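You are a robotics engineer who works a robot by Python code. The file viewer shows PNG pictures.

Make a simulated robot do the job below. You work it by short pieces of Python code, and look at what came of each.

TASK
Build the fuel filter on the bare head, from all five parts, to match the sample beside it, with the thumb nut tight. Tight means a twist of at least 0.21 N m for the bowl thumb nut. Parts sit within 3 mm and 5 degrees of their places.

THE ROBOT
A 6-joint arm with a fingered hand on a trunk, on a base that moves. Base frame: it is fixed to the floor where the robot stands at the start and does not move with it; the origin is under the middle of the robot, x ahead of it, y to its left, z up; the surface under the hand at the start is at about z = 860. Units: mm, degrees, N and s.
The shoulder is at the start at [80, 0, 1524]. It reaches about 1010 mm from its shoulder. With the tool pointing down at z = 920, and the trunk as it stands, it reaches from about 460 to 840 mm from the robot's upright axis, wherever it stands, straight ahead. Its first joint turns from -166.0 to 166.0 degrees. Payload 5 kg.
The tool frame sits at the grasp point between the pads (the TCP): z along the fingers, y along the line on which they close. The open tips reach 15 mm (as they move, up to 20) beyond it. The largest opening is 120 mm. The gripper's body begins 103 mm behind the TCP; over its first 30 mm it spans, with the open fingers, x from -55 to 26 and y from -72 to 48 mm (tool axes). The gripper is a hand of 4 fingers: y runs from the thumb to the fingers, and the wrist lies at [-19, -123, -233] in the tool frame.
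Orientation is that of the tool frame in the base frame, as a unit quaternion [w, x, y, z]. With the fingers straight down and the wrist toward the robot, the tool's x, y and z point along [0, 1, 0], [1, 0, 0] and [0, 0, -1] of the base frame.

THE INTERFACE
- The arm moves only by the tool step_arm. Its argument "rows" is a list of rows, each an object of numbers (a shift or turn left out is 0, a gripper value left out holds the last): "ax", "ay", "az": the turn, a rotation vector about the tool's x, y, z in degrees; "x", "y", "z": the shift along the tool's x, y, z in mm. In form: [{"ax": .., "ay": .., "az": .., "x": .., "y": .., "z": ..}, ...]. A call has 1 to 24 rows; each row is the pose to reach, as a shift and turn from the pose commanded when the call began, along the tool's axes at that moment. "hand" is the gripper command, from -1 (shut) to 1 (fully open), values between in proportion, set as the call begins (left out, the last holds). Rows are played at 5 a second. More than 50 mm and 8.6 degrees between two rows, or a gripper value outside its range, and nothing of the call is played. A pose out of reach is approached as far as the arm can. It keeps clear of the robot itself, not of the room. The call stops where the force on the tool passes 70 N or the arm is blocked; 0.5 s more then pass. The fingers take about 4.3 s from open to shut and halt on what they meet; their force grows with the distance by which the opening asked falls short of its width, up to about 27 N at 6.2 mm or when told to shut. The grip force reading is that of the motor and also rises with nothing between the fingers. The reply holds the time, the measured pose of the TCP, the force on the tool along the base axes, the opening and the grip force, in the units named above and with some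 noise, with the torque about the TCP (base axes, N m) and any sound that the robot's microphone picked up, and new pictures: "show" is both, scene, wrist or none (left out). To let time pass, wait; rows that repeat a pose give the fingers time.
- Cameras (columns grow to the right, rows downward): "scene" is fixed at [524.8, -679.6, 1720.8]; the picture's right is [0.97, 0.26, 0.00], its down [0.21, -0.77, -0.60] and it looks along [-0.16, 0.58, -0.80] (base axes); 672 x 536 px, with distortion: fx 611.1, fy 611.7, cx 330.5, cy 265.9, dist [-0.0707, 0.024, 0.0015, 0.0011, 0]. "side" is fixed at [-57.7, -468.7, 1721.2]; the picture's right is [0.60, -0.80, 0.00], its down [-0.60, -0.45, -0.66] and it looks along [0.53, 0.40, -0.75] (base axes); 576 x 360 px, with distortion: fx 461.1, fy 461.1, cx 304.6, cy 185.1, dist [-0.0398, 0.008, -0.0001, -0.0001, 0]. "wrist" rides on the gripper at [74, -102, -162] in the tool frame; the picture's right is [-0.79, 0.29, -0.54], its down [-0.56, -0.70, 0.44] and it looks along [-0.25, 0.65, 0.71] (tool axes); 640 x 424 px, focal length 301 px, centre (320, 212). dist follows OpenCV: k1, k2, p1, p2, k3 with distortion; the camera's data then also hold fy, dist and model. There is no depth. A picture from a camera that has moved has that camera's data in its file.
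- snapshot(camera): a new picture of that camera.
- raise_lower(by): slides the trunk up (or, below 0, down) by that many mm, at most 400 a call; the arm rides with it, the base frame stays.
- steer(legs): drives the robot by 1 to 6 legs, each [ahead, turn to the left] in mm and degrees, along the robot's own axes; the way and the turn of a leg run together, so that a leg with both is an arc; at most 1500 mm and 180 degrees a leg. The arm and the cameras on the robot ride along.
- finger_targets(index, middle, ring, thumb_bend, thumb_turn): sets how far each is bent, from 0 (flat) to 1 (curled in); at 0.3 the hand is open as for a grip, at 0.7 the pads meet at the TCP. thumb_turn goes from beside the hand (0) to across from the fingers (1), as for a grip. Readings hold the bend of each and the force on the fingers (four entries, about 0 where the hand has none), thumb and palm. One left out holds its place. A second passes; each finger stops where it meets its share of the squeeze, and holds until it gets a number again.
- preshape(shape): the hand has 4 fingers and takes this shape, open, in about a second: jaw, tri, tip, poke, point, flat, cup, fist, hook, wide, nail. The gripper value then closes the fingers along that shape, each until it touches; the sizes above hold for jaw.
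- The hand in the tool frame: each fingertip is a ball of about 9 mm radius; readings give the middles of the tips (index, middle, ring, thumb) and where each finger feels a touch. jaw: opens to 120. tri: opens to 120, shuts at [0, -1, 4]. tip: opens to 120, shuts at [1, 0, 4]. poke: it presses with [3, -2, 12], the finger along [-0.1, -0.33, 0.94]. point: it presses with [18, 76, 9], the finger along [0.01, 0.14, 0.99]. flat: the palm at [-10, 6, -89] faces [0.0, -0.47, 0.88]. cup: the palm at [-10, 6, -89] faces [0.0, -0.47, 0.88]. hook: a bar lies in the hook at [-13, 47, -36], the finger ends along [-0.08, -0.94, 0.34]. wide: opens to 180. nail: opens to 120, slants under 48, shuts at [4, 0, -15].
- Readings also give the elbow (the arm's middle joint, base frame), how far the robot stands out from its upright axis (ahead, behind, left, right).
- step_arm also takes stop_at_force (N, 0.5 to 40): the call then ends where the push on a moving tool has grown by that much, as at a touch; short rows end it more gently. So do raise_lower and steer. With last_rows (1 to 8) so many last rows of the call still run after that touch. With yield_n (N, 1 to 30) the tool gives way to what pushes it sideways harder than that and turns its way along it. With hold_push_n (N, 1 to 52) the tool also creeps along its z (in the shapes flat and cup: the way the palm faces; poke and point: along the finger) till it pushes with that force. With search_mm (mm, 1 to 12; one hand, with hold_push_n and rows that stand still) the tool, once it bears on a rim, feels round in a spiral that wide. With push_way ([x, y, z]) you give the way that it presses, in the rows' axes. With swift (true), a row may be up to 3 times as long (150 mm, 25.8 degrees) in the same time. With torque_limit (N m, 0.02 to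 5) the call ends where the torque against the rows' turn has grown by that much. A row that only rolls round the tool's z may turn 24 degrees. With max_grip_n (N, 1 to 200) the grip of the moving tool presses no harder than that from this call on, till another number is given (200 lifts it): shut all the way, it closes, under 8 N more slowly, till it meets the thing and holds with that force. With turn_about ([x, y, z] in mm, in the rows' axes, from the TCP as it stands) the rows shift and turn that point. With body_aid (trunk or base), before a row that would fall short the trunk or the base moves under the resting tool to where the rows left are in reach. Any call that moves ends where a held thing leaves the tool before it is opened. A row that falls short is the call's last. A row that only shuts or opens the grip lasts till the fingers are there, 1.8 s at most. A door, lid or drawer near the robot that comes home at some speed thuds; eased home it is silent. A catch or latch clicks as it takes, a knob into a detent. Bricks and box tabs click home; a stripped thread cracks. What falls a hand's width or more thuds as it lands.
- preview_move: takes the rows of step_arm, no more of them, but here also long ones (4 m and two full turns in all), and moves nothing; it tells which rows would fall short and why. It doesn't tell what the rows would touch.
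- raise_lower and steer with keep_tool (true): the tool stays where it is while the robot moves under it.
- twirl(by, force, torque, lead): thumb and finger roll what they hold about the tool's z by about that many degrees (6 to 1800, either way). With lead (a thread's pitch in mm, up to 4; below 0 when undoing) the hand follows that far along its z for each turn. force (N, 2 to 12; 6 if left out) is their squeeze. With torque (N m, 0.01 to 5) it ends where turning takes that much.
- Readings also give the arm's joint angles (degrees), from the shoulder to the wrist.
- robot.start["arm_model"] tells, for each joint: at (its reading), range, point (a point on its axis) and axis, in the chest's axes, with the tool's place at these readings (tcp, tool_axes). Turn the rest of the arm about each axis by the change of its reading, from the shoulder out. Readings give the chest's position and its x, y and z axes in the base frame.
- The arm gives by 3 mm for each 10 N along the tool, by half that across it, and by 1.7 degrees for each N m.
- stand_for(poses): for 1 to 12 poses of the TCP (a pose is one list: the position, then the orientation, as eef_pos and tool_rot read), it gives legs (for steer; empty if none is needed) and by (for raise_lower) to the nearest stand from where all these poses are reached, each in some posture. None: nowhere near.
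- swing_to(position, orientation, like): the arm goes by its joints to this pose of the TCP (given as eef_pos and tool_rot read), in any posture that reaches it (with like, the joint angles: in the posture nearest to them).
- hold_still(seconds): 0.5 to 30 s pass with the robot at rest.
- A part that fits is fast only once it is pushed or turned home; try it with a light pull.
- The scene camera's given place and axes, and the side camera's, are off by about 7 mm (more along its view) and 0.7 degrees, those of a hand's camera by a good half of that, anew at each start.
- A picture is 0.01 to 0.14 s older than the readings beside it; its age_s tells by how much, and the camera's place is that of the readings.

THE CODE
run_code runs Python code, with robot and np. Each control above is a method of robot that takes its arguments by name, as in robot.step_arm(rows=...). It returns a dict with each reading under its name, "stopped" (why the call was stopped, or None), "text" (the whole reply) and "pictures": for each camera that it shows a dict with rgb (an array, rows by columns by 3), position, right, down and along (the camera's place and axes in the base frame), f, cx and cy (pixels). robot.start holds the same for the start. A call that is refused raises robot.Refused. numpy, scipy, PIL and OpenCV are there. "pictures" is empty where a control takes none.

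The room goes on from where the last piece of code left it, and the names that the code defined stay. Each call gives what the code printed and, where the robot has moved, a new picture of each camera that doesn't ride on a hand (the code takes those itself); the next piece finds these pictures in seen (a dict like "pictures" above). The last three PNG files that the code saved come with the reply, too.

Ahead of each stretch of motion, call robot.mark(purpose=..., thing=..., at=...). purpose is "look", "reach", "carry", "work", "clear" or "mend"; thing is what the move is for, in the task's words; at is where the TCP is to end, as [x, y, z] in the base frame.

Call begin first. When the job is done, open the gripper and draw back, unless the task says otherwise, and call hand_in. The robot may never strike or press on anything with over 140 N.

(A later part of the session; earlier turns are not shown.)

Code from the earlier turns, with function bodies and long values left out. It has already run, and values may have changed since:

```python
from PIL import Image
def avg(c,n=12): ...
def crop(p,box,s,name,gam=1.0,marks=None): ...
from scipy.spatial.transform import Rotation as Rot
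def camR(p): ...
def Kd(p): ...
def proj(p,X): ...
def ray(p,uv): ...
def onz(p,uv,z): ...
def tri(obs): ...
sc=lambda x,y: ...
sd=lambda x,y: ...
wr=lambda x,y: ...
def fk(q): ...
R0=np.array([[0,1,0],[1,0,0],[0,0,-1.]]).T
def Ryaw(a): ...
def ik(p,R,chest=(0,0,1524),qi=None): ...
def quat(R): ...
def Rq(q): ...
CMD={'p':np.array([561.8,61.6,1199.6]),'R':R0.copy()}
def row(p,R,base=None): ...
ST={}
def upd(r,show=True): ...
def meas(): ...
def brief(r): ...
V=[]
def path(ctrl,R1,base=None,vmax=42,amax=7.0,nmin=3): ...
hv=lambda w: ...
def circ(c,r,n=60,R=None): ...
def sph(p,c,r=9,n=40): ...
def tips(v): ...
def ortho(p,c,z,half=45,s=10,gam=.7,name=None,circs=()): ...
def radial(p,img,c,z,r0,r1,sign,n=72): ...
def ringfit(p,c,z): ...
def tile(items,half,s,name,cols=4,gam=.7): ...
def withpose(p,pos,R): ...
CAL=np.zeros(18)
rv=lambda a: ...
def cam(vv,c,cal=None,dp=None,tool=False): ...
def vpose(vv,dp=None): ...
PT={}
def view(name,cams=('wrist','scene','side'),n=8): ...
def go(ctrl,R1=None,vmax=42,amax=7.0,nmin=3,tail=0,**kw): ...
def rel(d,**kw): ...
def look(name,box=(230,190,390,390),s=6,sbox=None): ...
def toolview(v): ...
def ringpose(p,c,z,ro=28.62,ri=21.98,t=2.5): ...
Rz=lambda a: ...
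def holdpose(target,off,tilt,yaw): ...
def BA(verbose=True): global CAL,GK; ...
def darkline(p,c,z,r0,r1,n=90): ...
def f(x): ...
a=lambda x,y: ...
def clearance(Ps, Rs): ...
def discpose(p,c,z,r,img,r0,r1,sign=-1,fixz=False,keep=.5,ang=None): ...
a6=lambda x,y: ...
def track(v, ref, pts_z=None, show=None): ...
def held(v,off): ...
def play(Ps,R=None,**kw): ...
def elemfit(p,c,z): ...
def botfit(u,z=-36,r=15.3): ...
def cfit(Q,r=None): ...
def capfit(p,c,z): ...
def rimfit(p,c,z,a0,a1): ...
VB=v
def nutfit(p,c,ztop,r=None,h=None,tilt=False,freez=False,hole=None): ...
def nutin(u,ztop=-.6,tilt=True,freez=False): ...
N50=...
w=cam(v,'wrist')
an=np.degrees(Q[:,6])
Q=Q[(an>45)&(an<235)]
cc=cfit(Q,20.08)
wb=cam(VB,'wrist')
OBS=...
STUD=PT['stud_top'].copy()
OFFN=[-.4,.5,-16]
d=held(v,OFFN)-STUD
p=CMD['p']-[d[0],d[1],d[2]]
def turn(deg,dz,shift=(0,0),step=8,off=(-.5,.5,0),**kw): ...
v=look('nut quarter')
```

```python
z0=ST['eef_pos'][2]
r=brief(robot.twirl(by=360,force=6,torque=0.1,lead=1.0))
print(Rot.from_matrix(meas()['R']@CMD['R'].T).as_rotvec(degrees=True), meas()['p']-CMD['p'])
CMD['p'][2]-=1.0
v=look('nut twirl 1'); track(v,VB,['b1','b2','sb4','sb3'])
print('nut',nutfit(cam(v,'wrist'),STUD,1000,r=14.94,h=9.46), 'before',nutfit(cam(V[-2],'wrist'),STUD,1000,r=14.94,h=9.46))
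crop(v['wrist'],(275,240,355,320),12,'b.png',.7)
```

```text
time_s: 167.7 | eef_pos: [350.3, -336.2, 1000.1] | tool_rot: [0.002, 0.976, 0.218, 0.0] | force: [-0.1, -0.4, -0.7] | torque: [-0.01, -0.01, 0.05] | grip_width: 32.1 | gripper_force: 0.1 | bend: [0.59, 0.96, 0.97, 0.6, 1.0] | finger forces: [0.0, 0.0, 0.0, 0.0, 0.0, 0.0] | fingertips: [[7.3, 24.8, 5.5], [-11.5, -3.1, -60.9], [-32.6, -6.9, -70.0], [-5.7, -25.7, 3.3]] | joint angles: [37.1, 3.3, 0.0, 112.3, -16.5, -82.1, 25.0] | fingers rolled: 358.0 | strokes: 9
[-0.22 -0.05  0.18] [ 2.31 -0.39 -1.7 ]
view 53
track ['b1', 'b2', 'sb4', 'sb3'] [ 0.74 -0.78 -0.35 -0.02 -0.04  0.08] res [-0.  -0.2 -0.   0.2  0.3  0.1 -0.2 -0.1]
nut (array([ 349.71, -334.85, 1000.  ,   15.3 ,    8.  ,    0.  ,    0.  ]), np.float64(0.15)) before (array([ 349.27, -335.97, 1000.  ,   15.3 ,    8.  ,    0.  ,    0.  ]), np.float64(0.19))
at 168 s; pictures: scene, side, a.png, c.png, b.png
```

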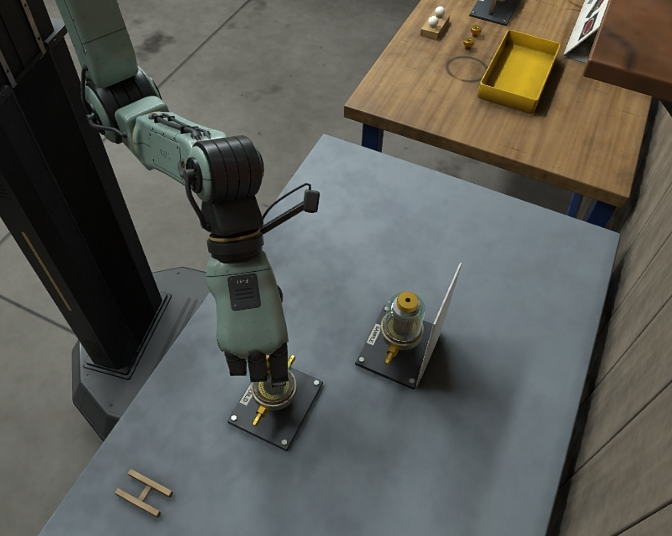

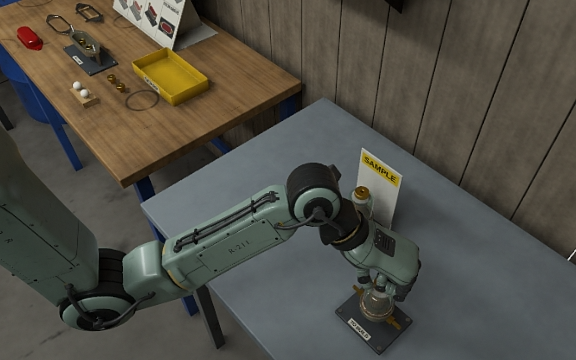

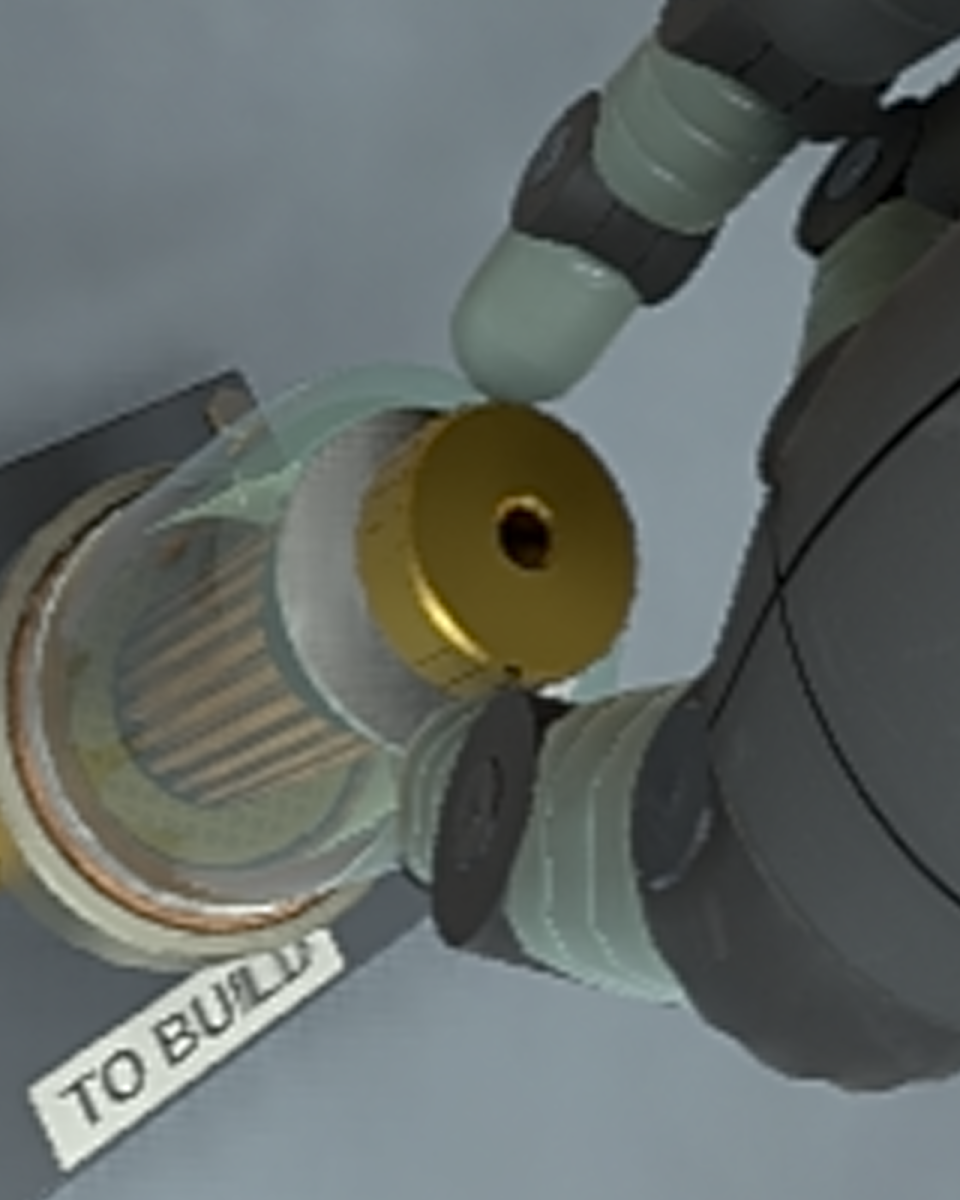

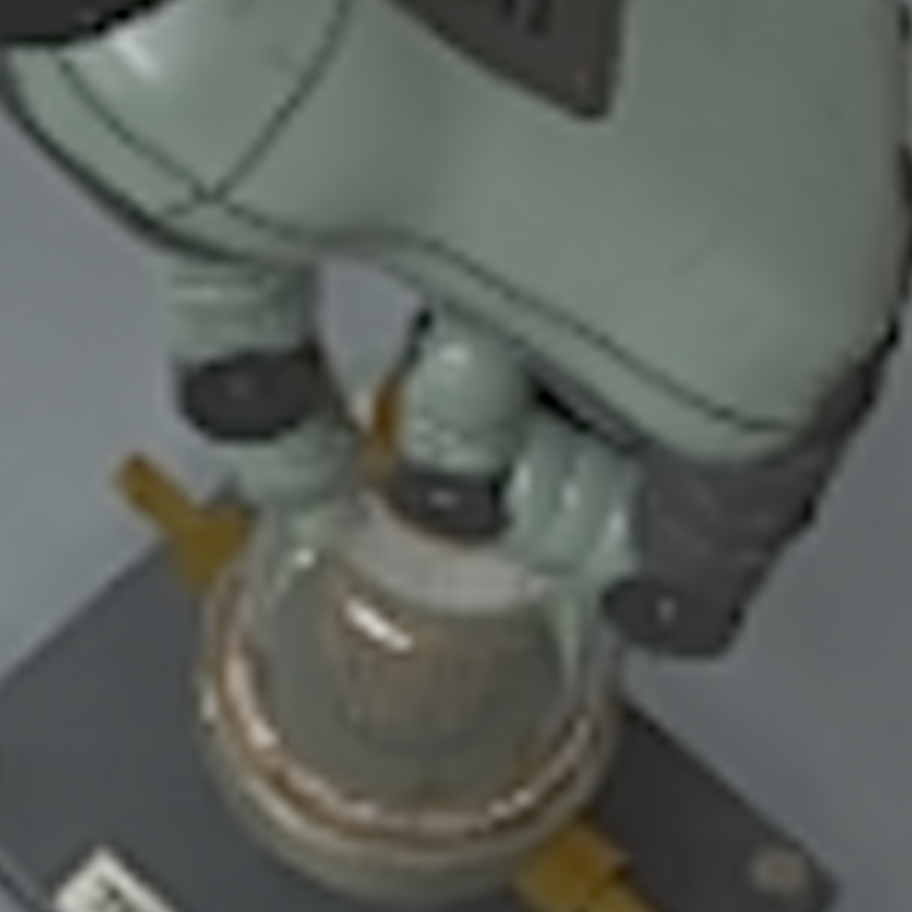

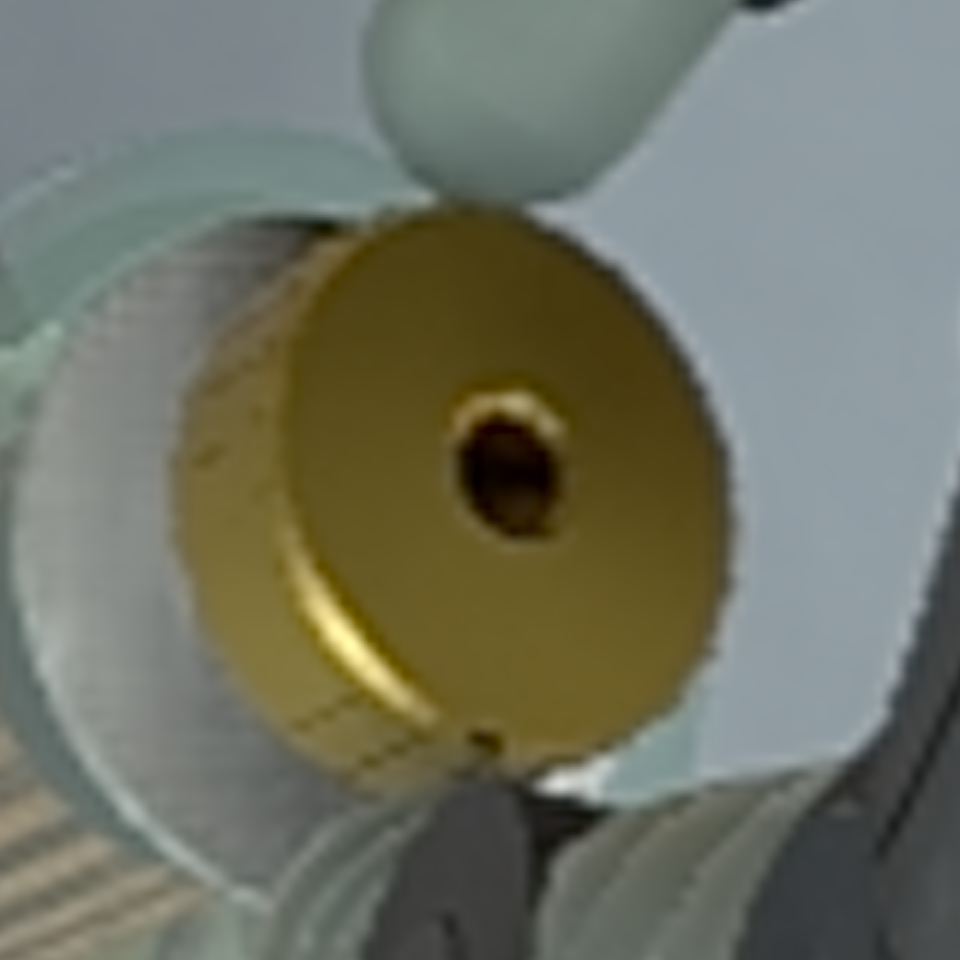

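```python
r=brief(robot.twirl(by=1000,force=7,torque=0.1,lead=1.0))
print(Rot.from_matrix(meas()['R']@CMD['R'].T).as_rotvec(degrees=True), meas()['p']-CMD['p'])
CMD['p'][2]-=r['fingers rolled']/360
v=look('nut twirl 2'); track(v,VB,['b1','b2','sb4','sb3'])
print('nut',nutfit(cam(v,'wrist'),STUD,998,r=14.94,h=9.46), nutin(v,tilt=False))
crop(v['wrist'],(275,240,355,320),12,'b.png',.7)
```

```text
time_s: 204.1 | eef_pos: [350.1, -336.7, 997.7] | tool_rot: [0.002, 0.976, 0.218, 0.0] | force: [0.3, -0.4, -0.4] | mean force: [-0.02, -0.05, 0.18] | torque: [0.01, 0.02, -0.02] | grip_width: 34.4 | gripper_force: 0.0 | bend: [0.58, 0.95, 0.98, 0.59, 1.0] | finger forces: [0.0, 0.0, 0.0, 0.0, 0.0, 0.1] | fingertips: [[0.7, 25.6, 5.4], [-10.8, -3.6, -60.2], [-32.6, -6.9, -70.0], [0.9, -26.9, 3.0]] | joint angles: [37.1, 3.3, 0.0, 112.1, -16.5, -81.8, 25.1] | fingers rolled: 714.0 | strokes: 17 | stopped: the twist at the wrist rose to the torque asked for
[-0.22 -0.05  0.18] [ 2.11 -0.89 -3.1 ]
view 54
track ['b1', 'b2', 'sb4', 'sb3'] [ 0.71 -0.75 -0.27 -0.02 -0.05  0.1 ] res [-0.1 -0.3  0.1  0.2  0.2  0.1 -0.2 -0.1]
nut (array([ 349.89, -334.59,  998.  ,   15.3 ,    8.  ,    0.  ,    0.  ]), np.float64(0.18)) (array([-1.28,  1.73, -0.61,  0.  ,  0.  ]), np.float64(0.22))
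at 204 s; pictures: scene, side, a.png, c.png, b.png
```

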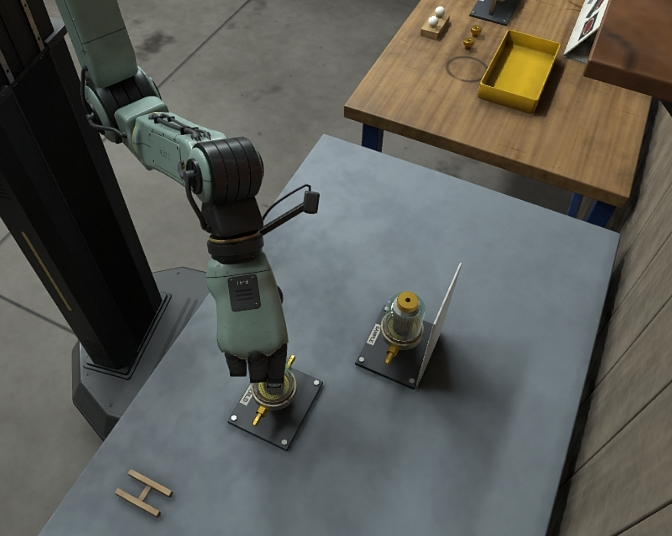

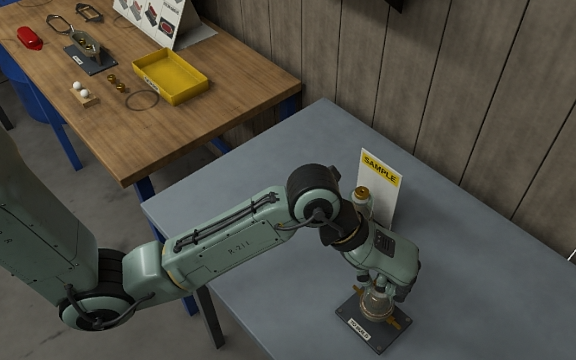

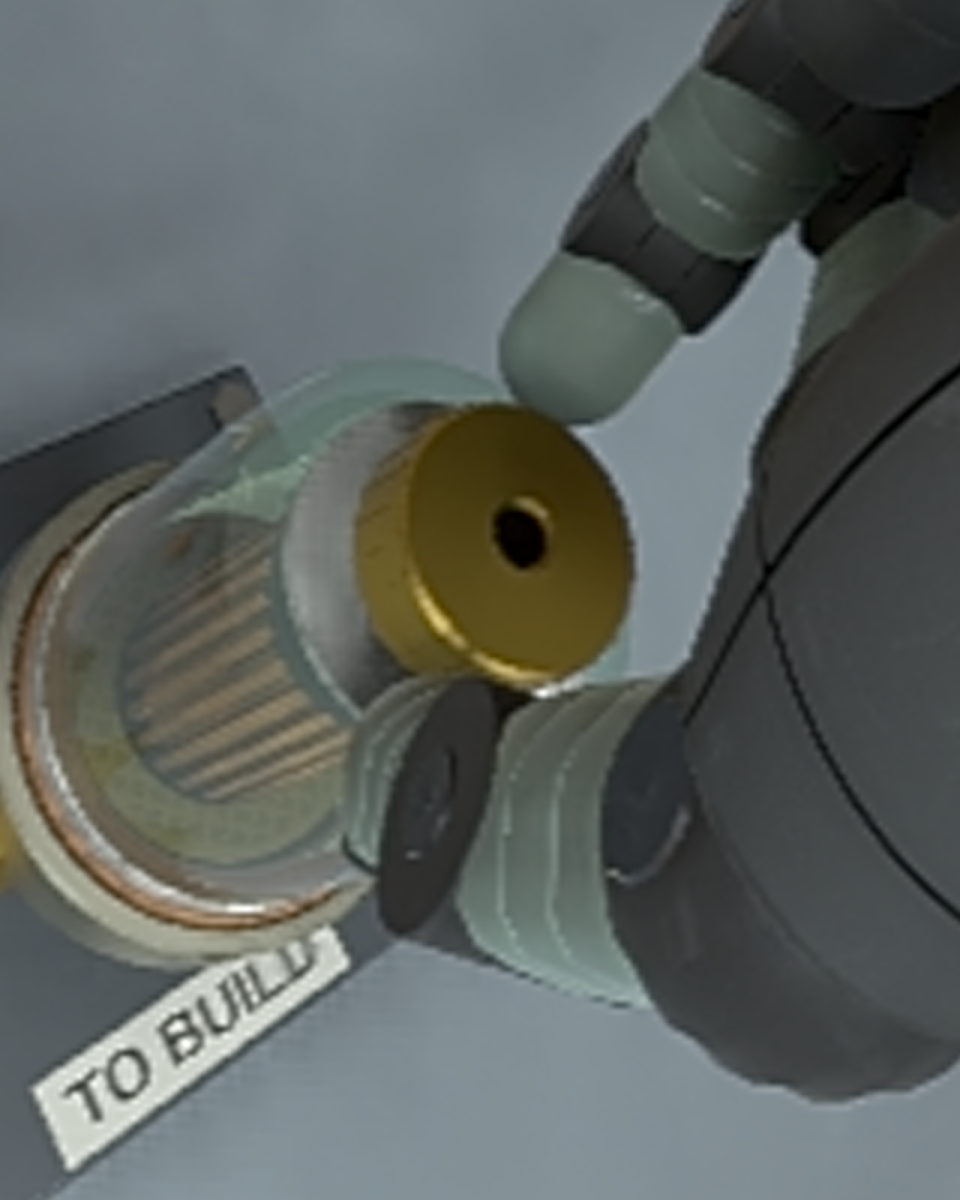

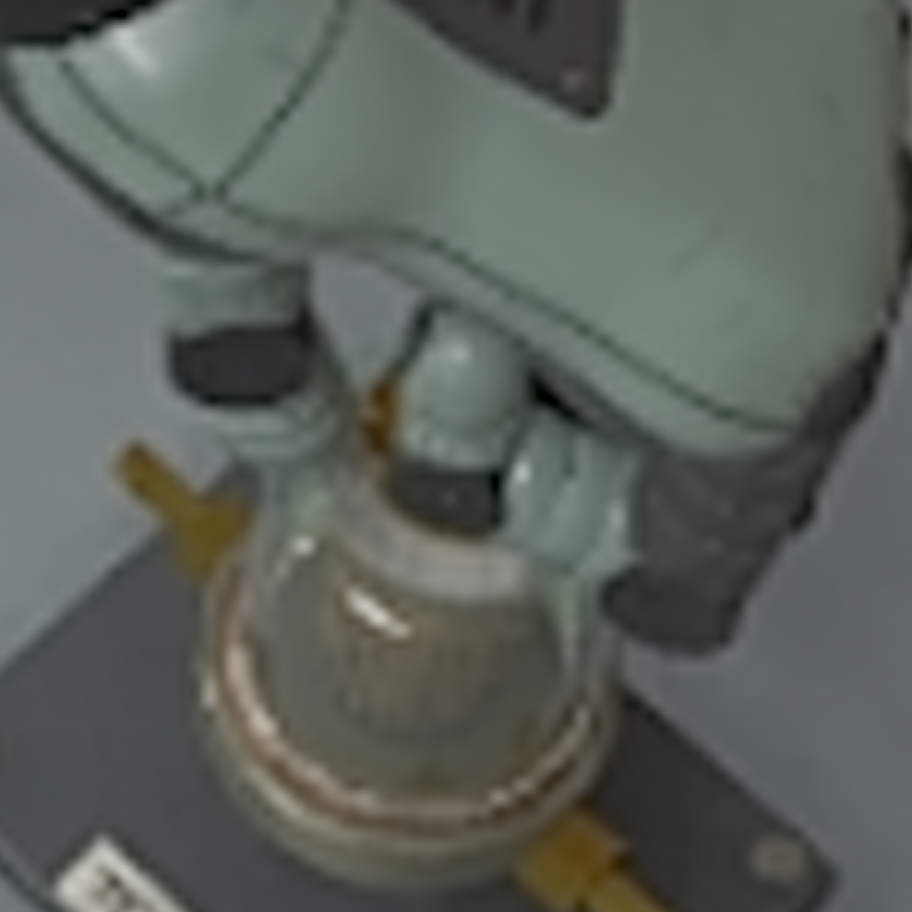

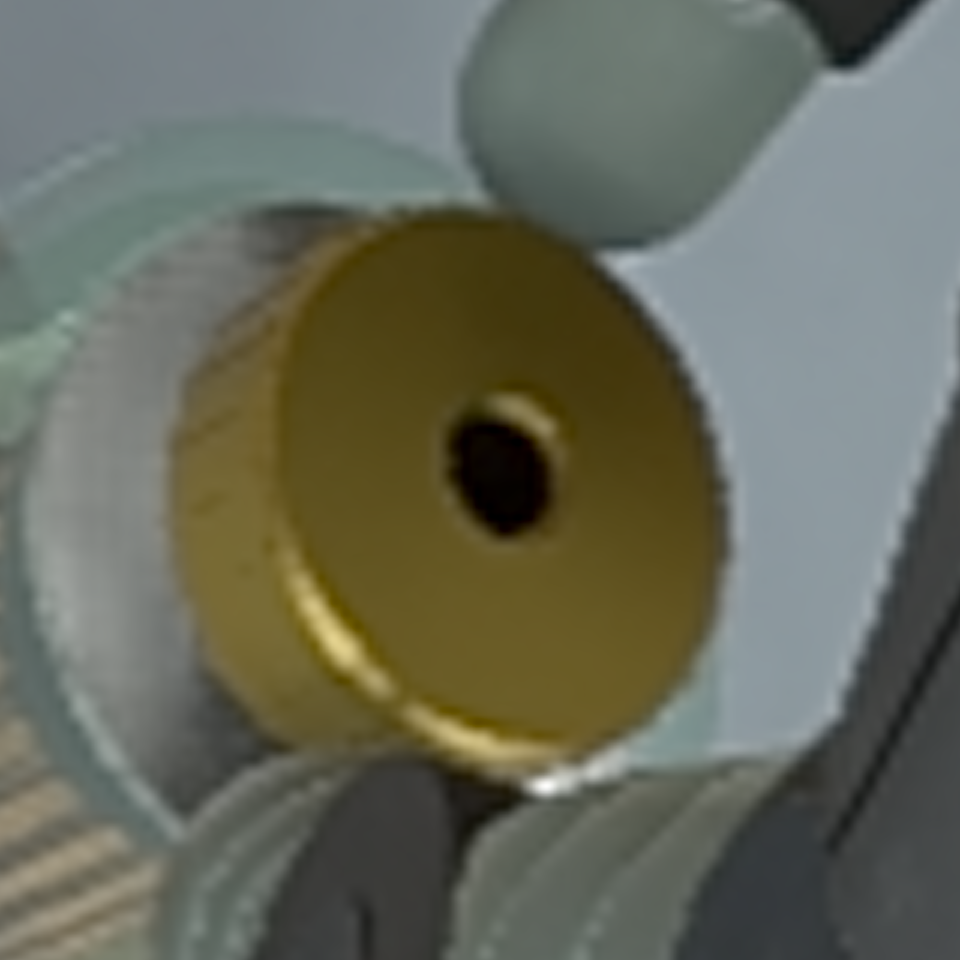

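```python
import inspect
print(CMD)
print({k:v for k,v in ST.items() if k not in ('pictures','text')})
v=look('pre_tight')
```

```text
{'p': array([ 347.99, -335.81,  998.82]), 'R': array([[ 0.91,  0.42,  0.  ],
       [ 0.42, -0.91,  0.  ],
       [ 0.  ,  0.  , -1.  ]])}
{'stopped': 'the twist at the wrist rose to the torque asked for', 'time_s': 204.1, 'eef_pos': [350.1, -336.7, 997.7], 'tool_rot': [0.002, 0.976, 0.218, 0.0], 'force': [0.3, -0.4, -0.4], 'torque': [0.01, 0.02, -0.02], 'grip_width': 34.4, 'gripper_force': 0.0, 'shape': 'tip', 'bend': [0.58, 0.95, 0.98, 0.59, 1.0], 'finger forces': [0.0, 0.0, 0.0, 0.0, 0.0, 0.1], 'fingertips': [[0.7, 25.6, 5.4], [-10.8, -3.6, -60.2], [-32.6, -6.9, -70.0], [0.9, -26.9, 3.0]], 'joint angles': [37.1, 3.3, 0.0, 112.1, -16.5, -81.8, 25.1], 'elbow': [20.1, -35.4, 1120.7], 'trunk travel left (down, up)': [-803.0, 37.0], 'robot x, y, heading': [-108.5, -2.0, 0.1], 'stands out': [503.0, 296.0, 338.0, 398.0], 'chest position': [-107.9, 0.3, 1524.0], 'chest axes': [[1.0, 0.0002, 0.0], [-0.0002, 1.0, 0.0], [0.0, 0.0, 1.0]], "joints allow a turn about the tool's z of": [60.0, -120.0], 'touch': [[0.8, 14.0, 4.6], None, None, [0.1, -14.4, 3.4]], 'stopped in row 11': "the force on the tool changed by as much as was asked; the commanded pose now lies on the row's line, as far along as the tool got", 'mean force': [-0.02, -0.05, 0.18], 'stopped in row 6': "the force on the tool changed by as much as was asked; the commanded pose now lies on the row's line, as far along as the tool got", 'stopped in row 4': "the force on the tool changed by as much as was asked; the commanded pose now lies on the row's line, as far along as the tool got", 'stopped in row 5': 'the held thing left the tool; the commanded pose is now the measured one', 'stopped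 in row 12': "the force on the tool changed by as much as was asked; the commanded pose now lies on the row's line, as far along as the tool got", 'stopped in row 7': "the force on the tool changed by as much as was asked; the commanded pose now lies on the row's line, as far along as the tool got", 'stopped in row 19': "the force on the tool changed by as much as was asked; the commanded pose now lies on the row's line, as far along as the tool got", 'stopped in row 13': "the force on the tool changed by as much as was asked; the commanded pose now lies on the row's line, as far along as the tool got", 'fingers rolled': 714.0, 'strokes': 17}
view 55
at 204 s; pictures: a.png, b.png, c.png
```

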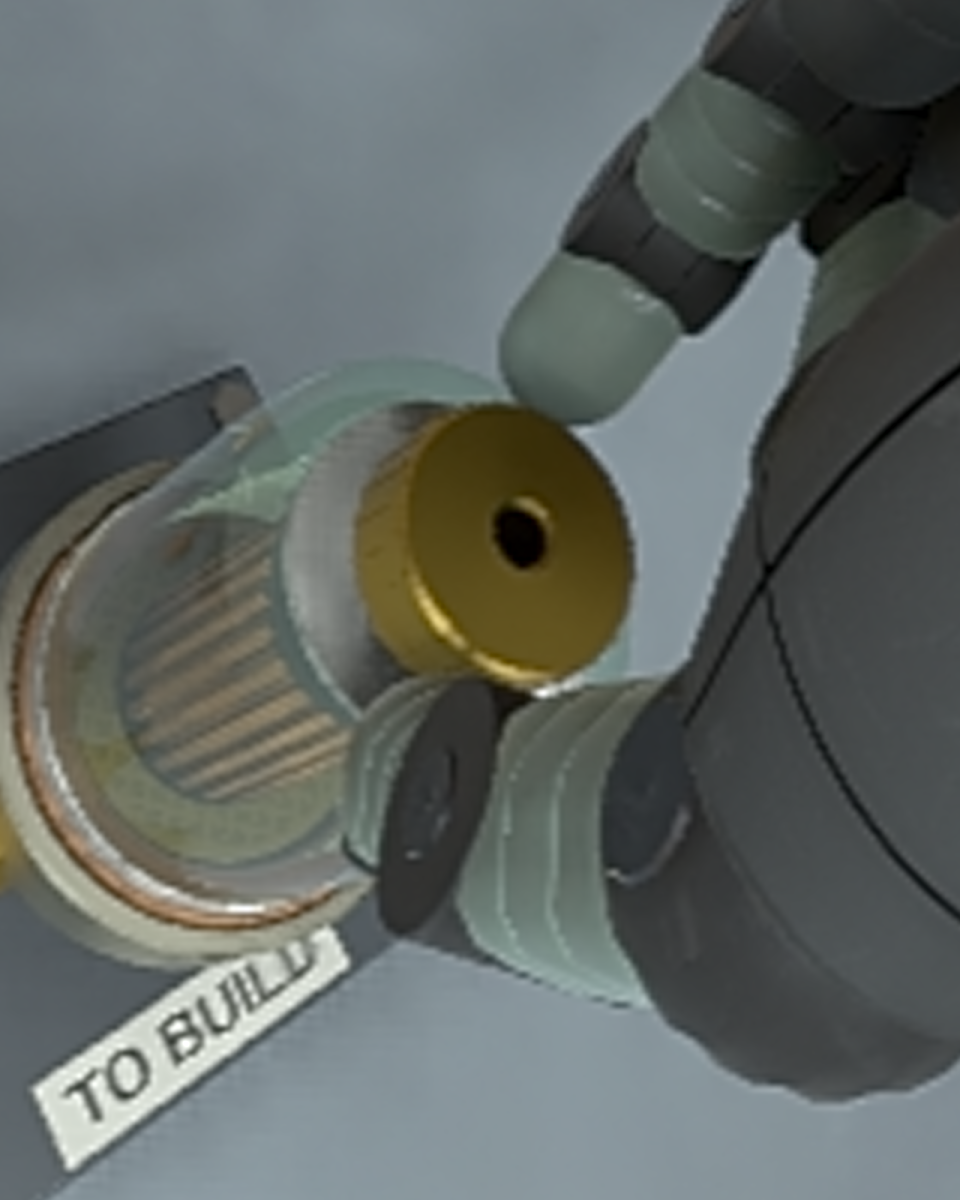

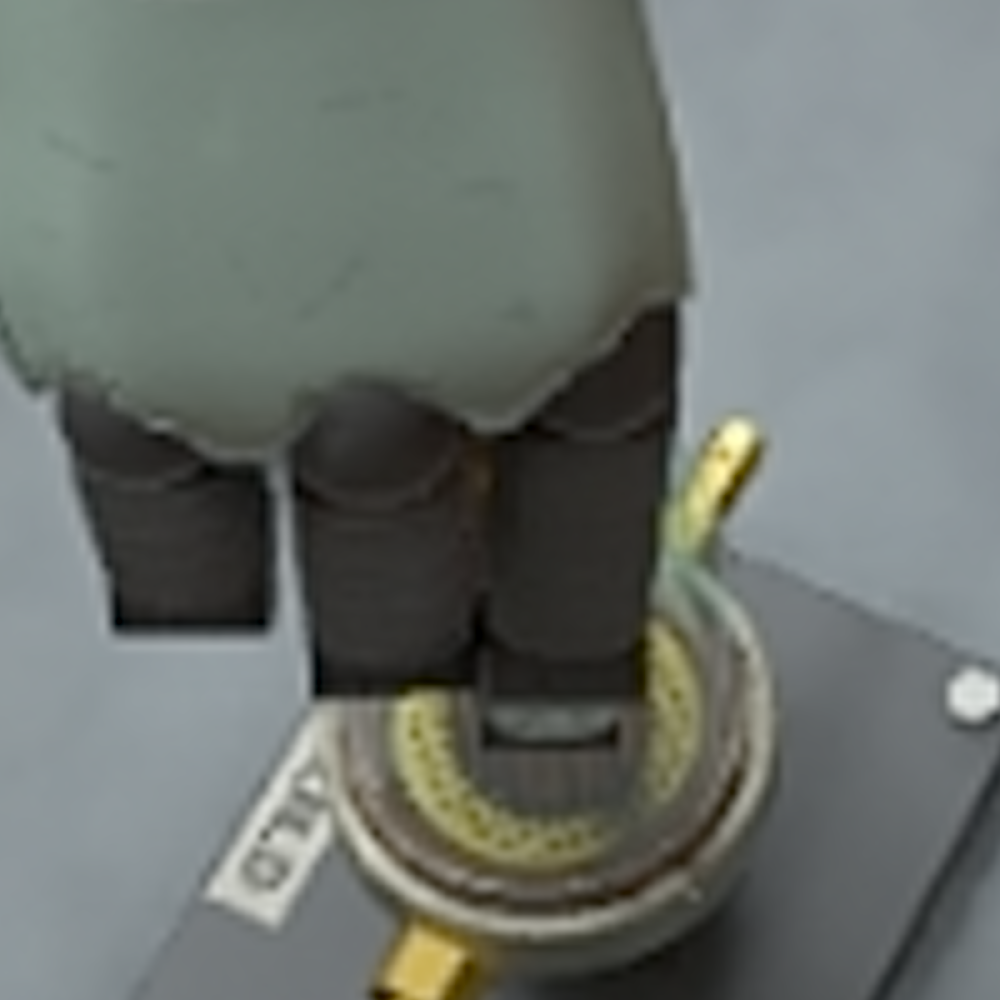

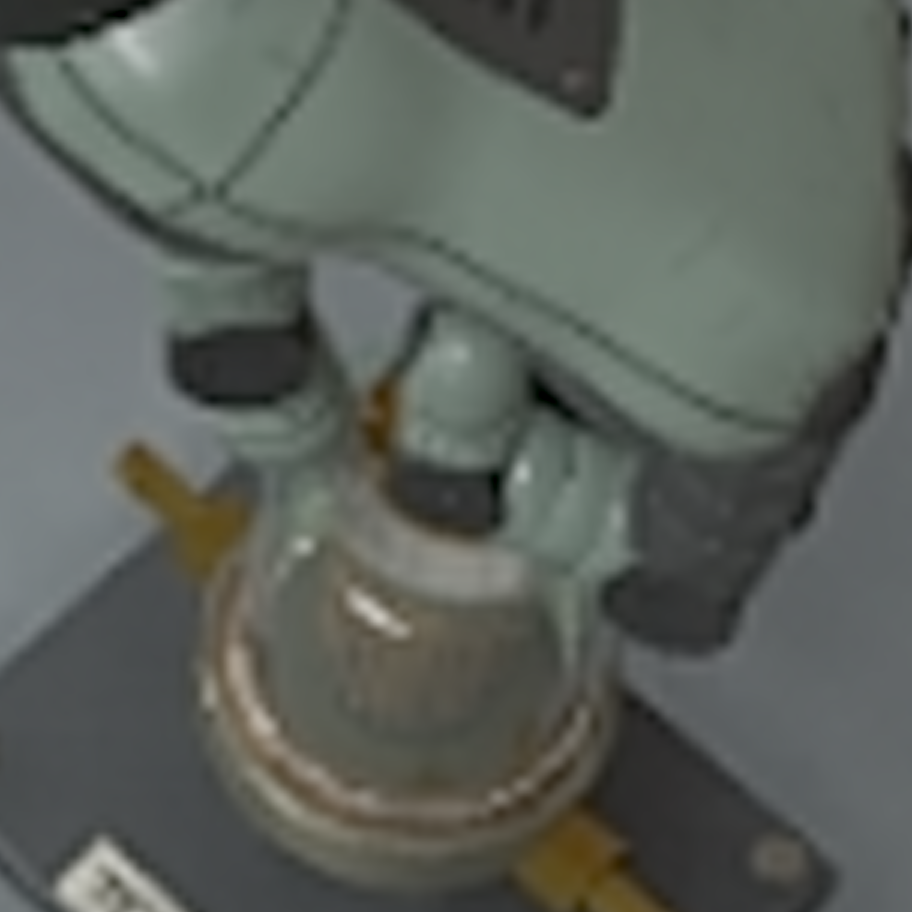

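```python
robot.mark(purpose='work',thing='thumb nut',at=[349,-335,998])
p=CMD['p']+np.array([.3,.6,-.4])
r=play([p,p,p],hand=-1,max_grip_n=20)
print(r['finger forces'] if 'finger forces' in r else None)
v=look('grip_tight')
```

```text
time_s: 205.8 | eef_pos: [349.6, -336.6, 997.2] | tool_rot: [0.003, 0.976, 0.218, 0.0] | force: [-2.2, -1.2, 0.9] | mean force: [-1.39, -0.85, -0.12] | torque: [-0.02, -0.03, -0.03] | grip_width: 24.8 | gripper_force: 19.8 | bend: [0.62, 0.99, 1.0, 0.62, 1.0] | finger forces: [17.3, 0.1, 0.0, 0.1, 17.7, 0.0] | fingertips: [[1.2, 19.8, 5.4], [-10.5, -3.6, -67.1], [-33.5, -7.3, -74.5], [0.3, -20.7, 3.2]] | touch: [[2.1, 14.5, 5.2], -, -, [0.1, -14.3, 2.4]] | joint angles: [37.0, 3.2, 0.0, 112.1, -16.6, -81.7, 25.3] | joints allow a turn about the tool's z of: [60.0, -120.0]
cmd [ 348.29 -335.21  998.42] meas-cmd [ 1.31 -1.39 -1.22]
[17.3, 0.1, 0.0, 0.1, 17.7, 0.0]
view 56
at 206 s; pictures: scene, side, a.png, b.png, c.png
```

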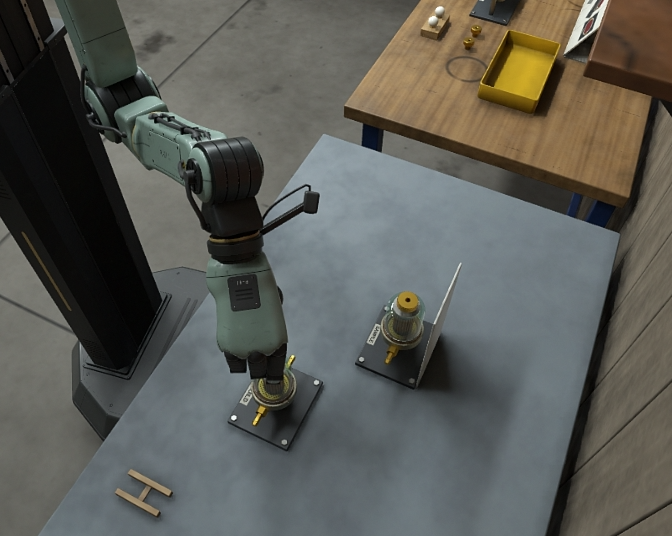

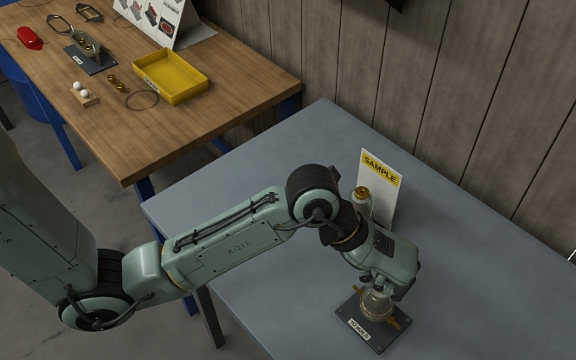

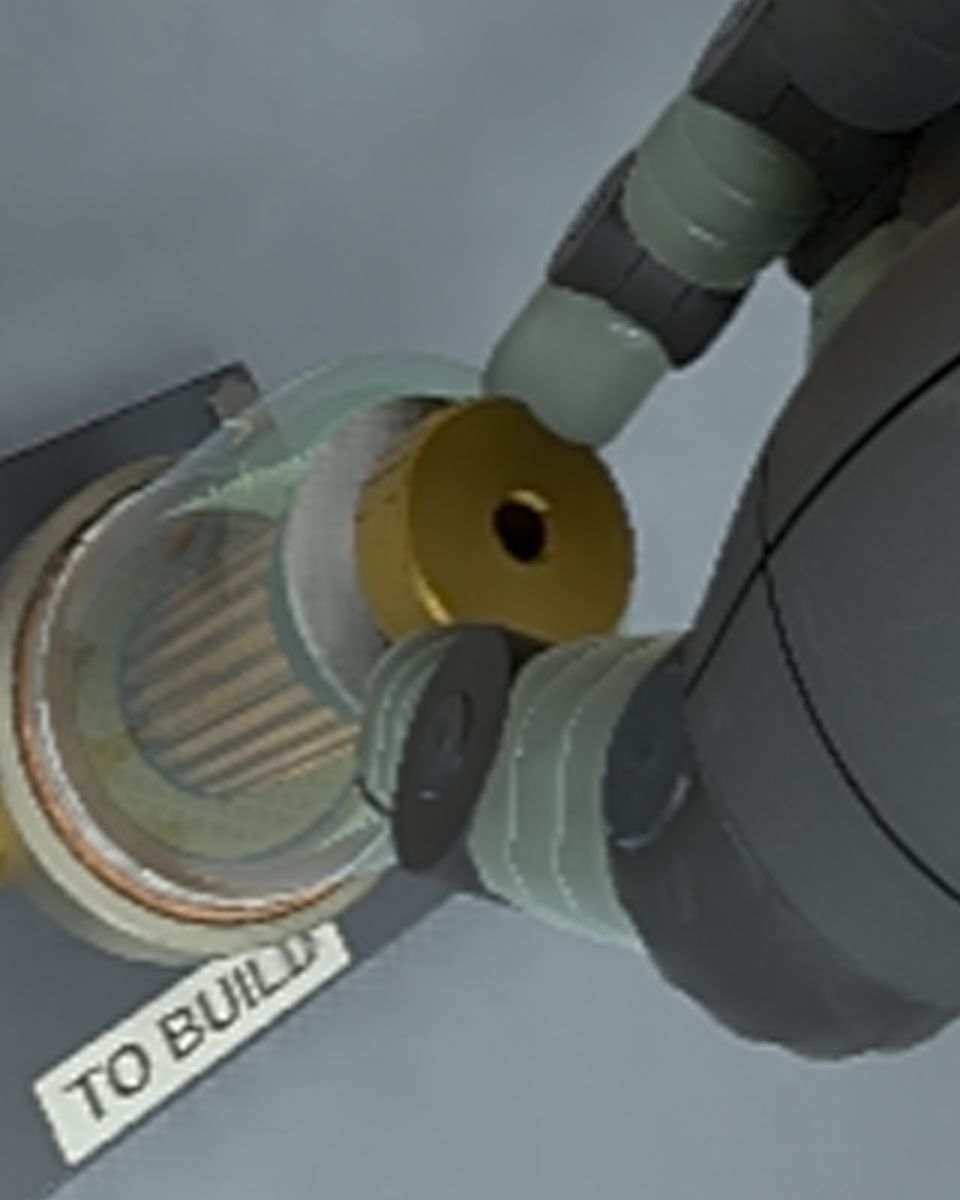

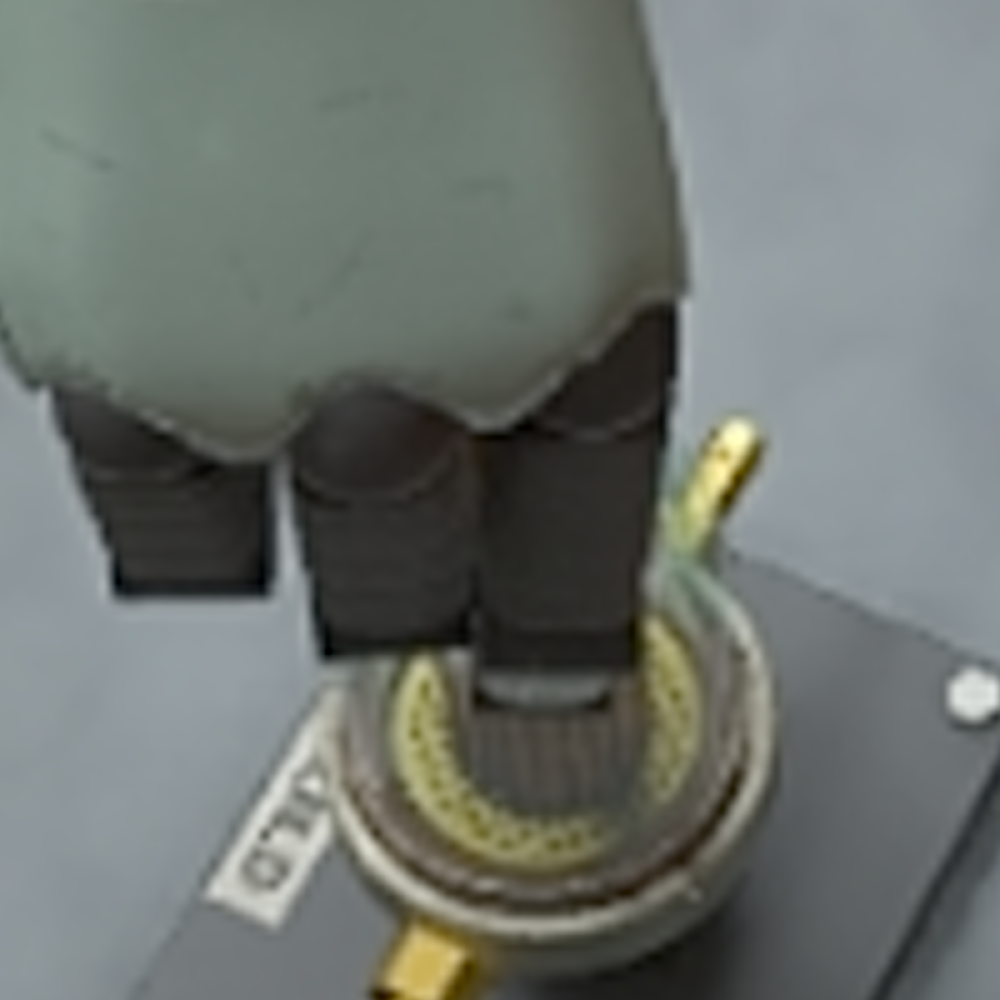

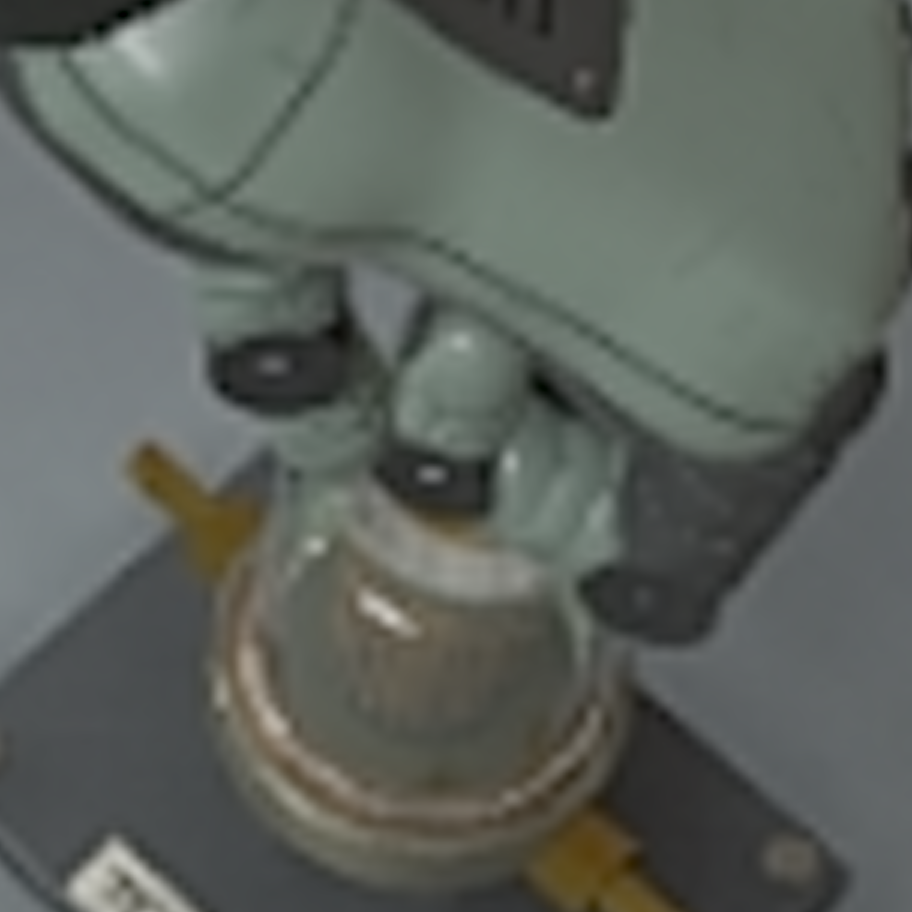

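```python
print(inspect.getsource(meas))
def tq(n=12):
    T=[];F=[]
    for i in range(n):
        s=robot.snapshot(camera='wrist'); T.append(s['torque']); F.append(s['force'])
    T=np.array(T);F=np.array(F)
    print('torque',T.mean(0).round(3),'sd',T.std(0).round(3),'force',F.mean(0).round(2),'t',s['time_s']); return T.mean(0)
np.set_printoptions(precision=3,suppress=True)
t0=tq(8)
r=turn(54,0.15,step=2.5,off=(0,0,0),torque_limit=0.29)
t1=tq(8)
v=look('tight1')
```

```text
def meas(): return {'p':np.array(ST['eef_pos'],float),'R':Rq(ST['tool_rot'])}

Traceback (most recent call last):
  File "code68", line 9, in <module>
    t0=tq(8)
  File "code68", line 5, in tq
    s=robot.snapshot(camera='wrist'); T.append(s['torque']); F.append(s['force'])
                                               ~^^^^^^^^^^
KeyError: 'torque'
at 206 s; pictures: none, as the robot has not moved
```

```python
r=turn(54,0.15,step=2.5,off=(0,0,0),torque_limit=0.29)
v=look('tight1')
```

```text
time_s: 211.3 | eef_pos: [349.2, -335.0, 997.3] | tool_rot: [0.002, 0.998, -0.069, 0.0] | force: [-0.1, 0.6, 1.5] | torque: [0.03, 0.01, 0.24] | grip_width: 24.0 | gripper_force: 20.1 | bend: [0.62, 1.0, 1.0, 0.62, 1.0] | finger forces: [19.4, 0.0, 0.0, 0.0, 20.1, 0.1] | fingertips: [[1.1, 20.3, 4.2], [-10.7, -2.5, -68.5], [-32.8, -5.0, -76.5], [-0.3, -22.0, 2.8]] | touch: [[0.5, 15.4, 3.8], -, -, [1.3, -14.2, 3.2]] | joint angles: [29.3, 9.3, 0.0, 104.4, -34.5, -96.8, 59.3] | joints allow a turn about the tool's z of: [30.0, -150.0] | stopped in row 16: the torque grew by the amount asked; the commanded pose is now the measured one
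STOP after 32.91003093624812
cmd [ 348.286 -335.211  998.325] meas-cmd [ 0.914  0.211 -1.025]
view 57
at 211 s; pictures: scene, side, a.png, b.png, c.png
```

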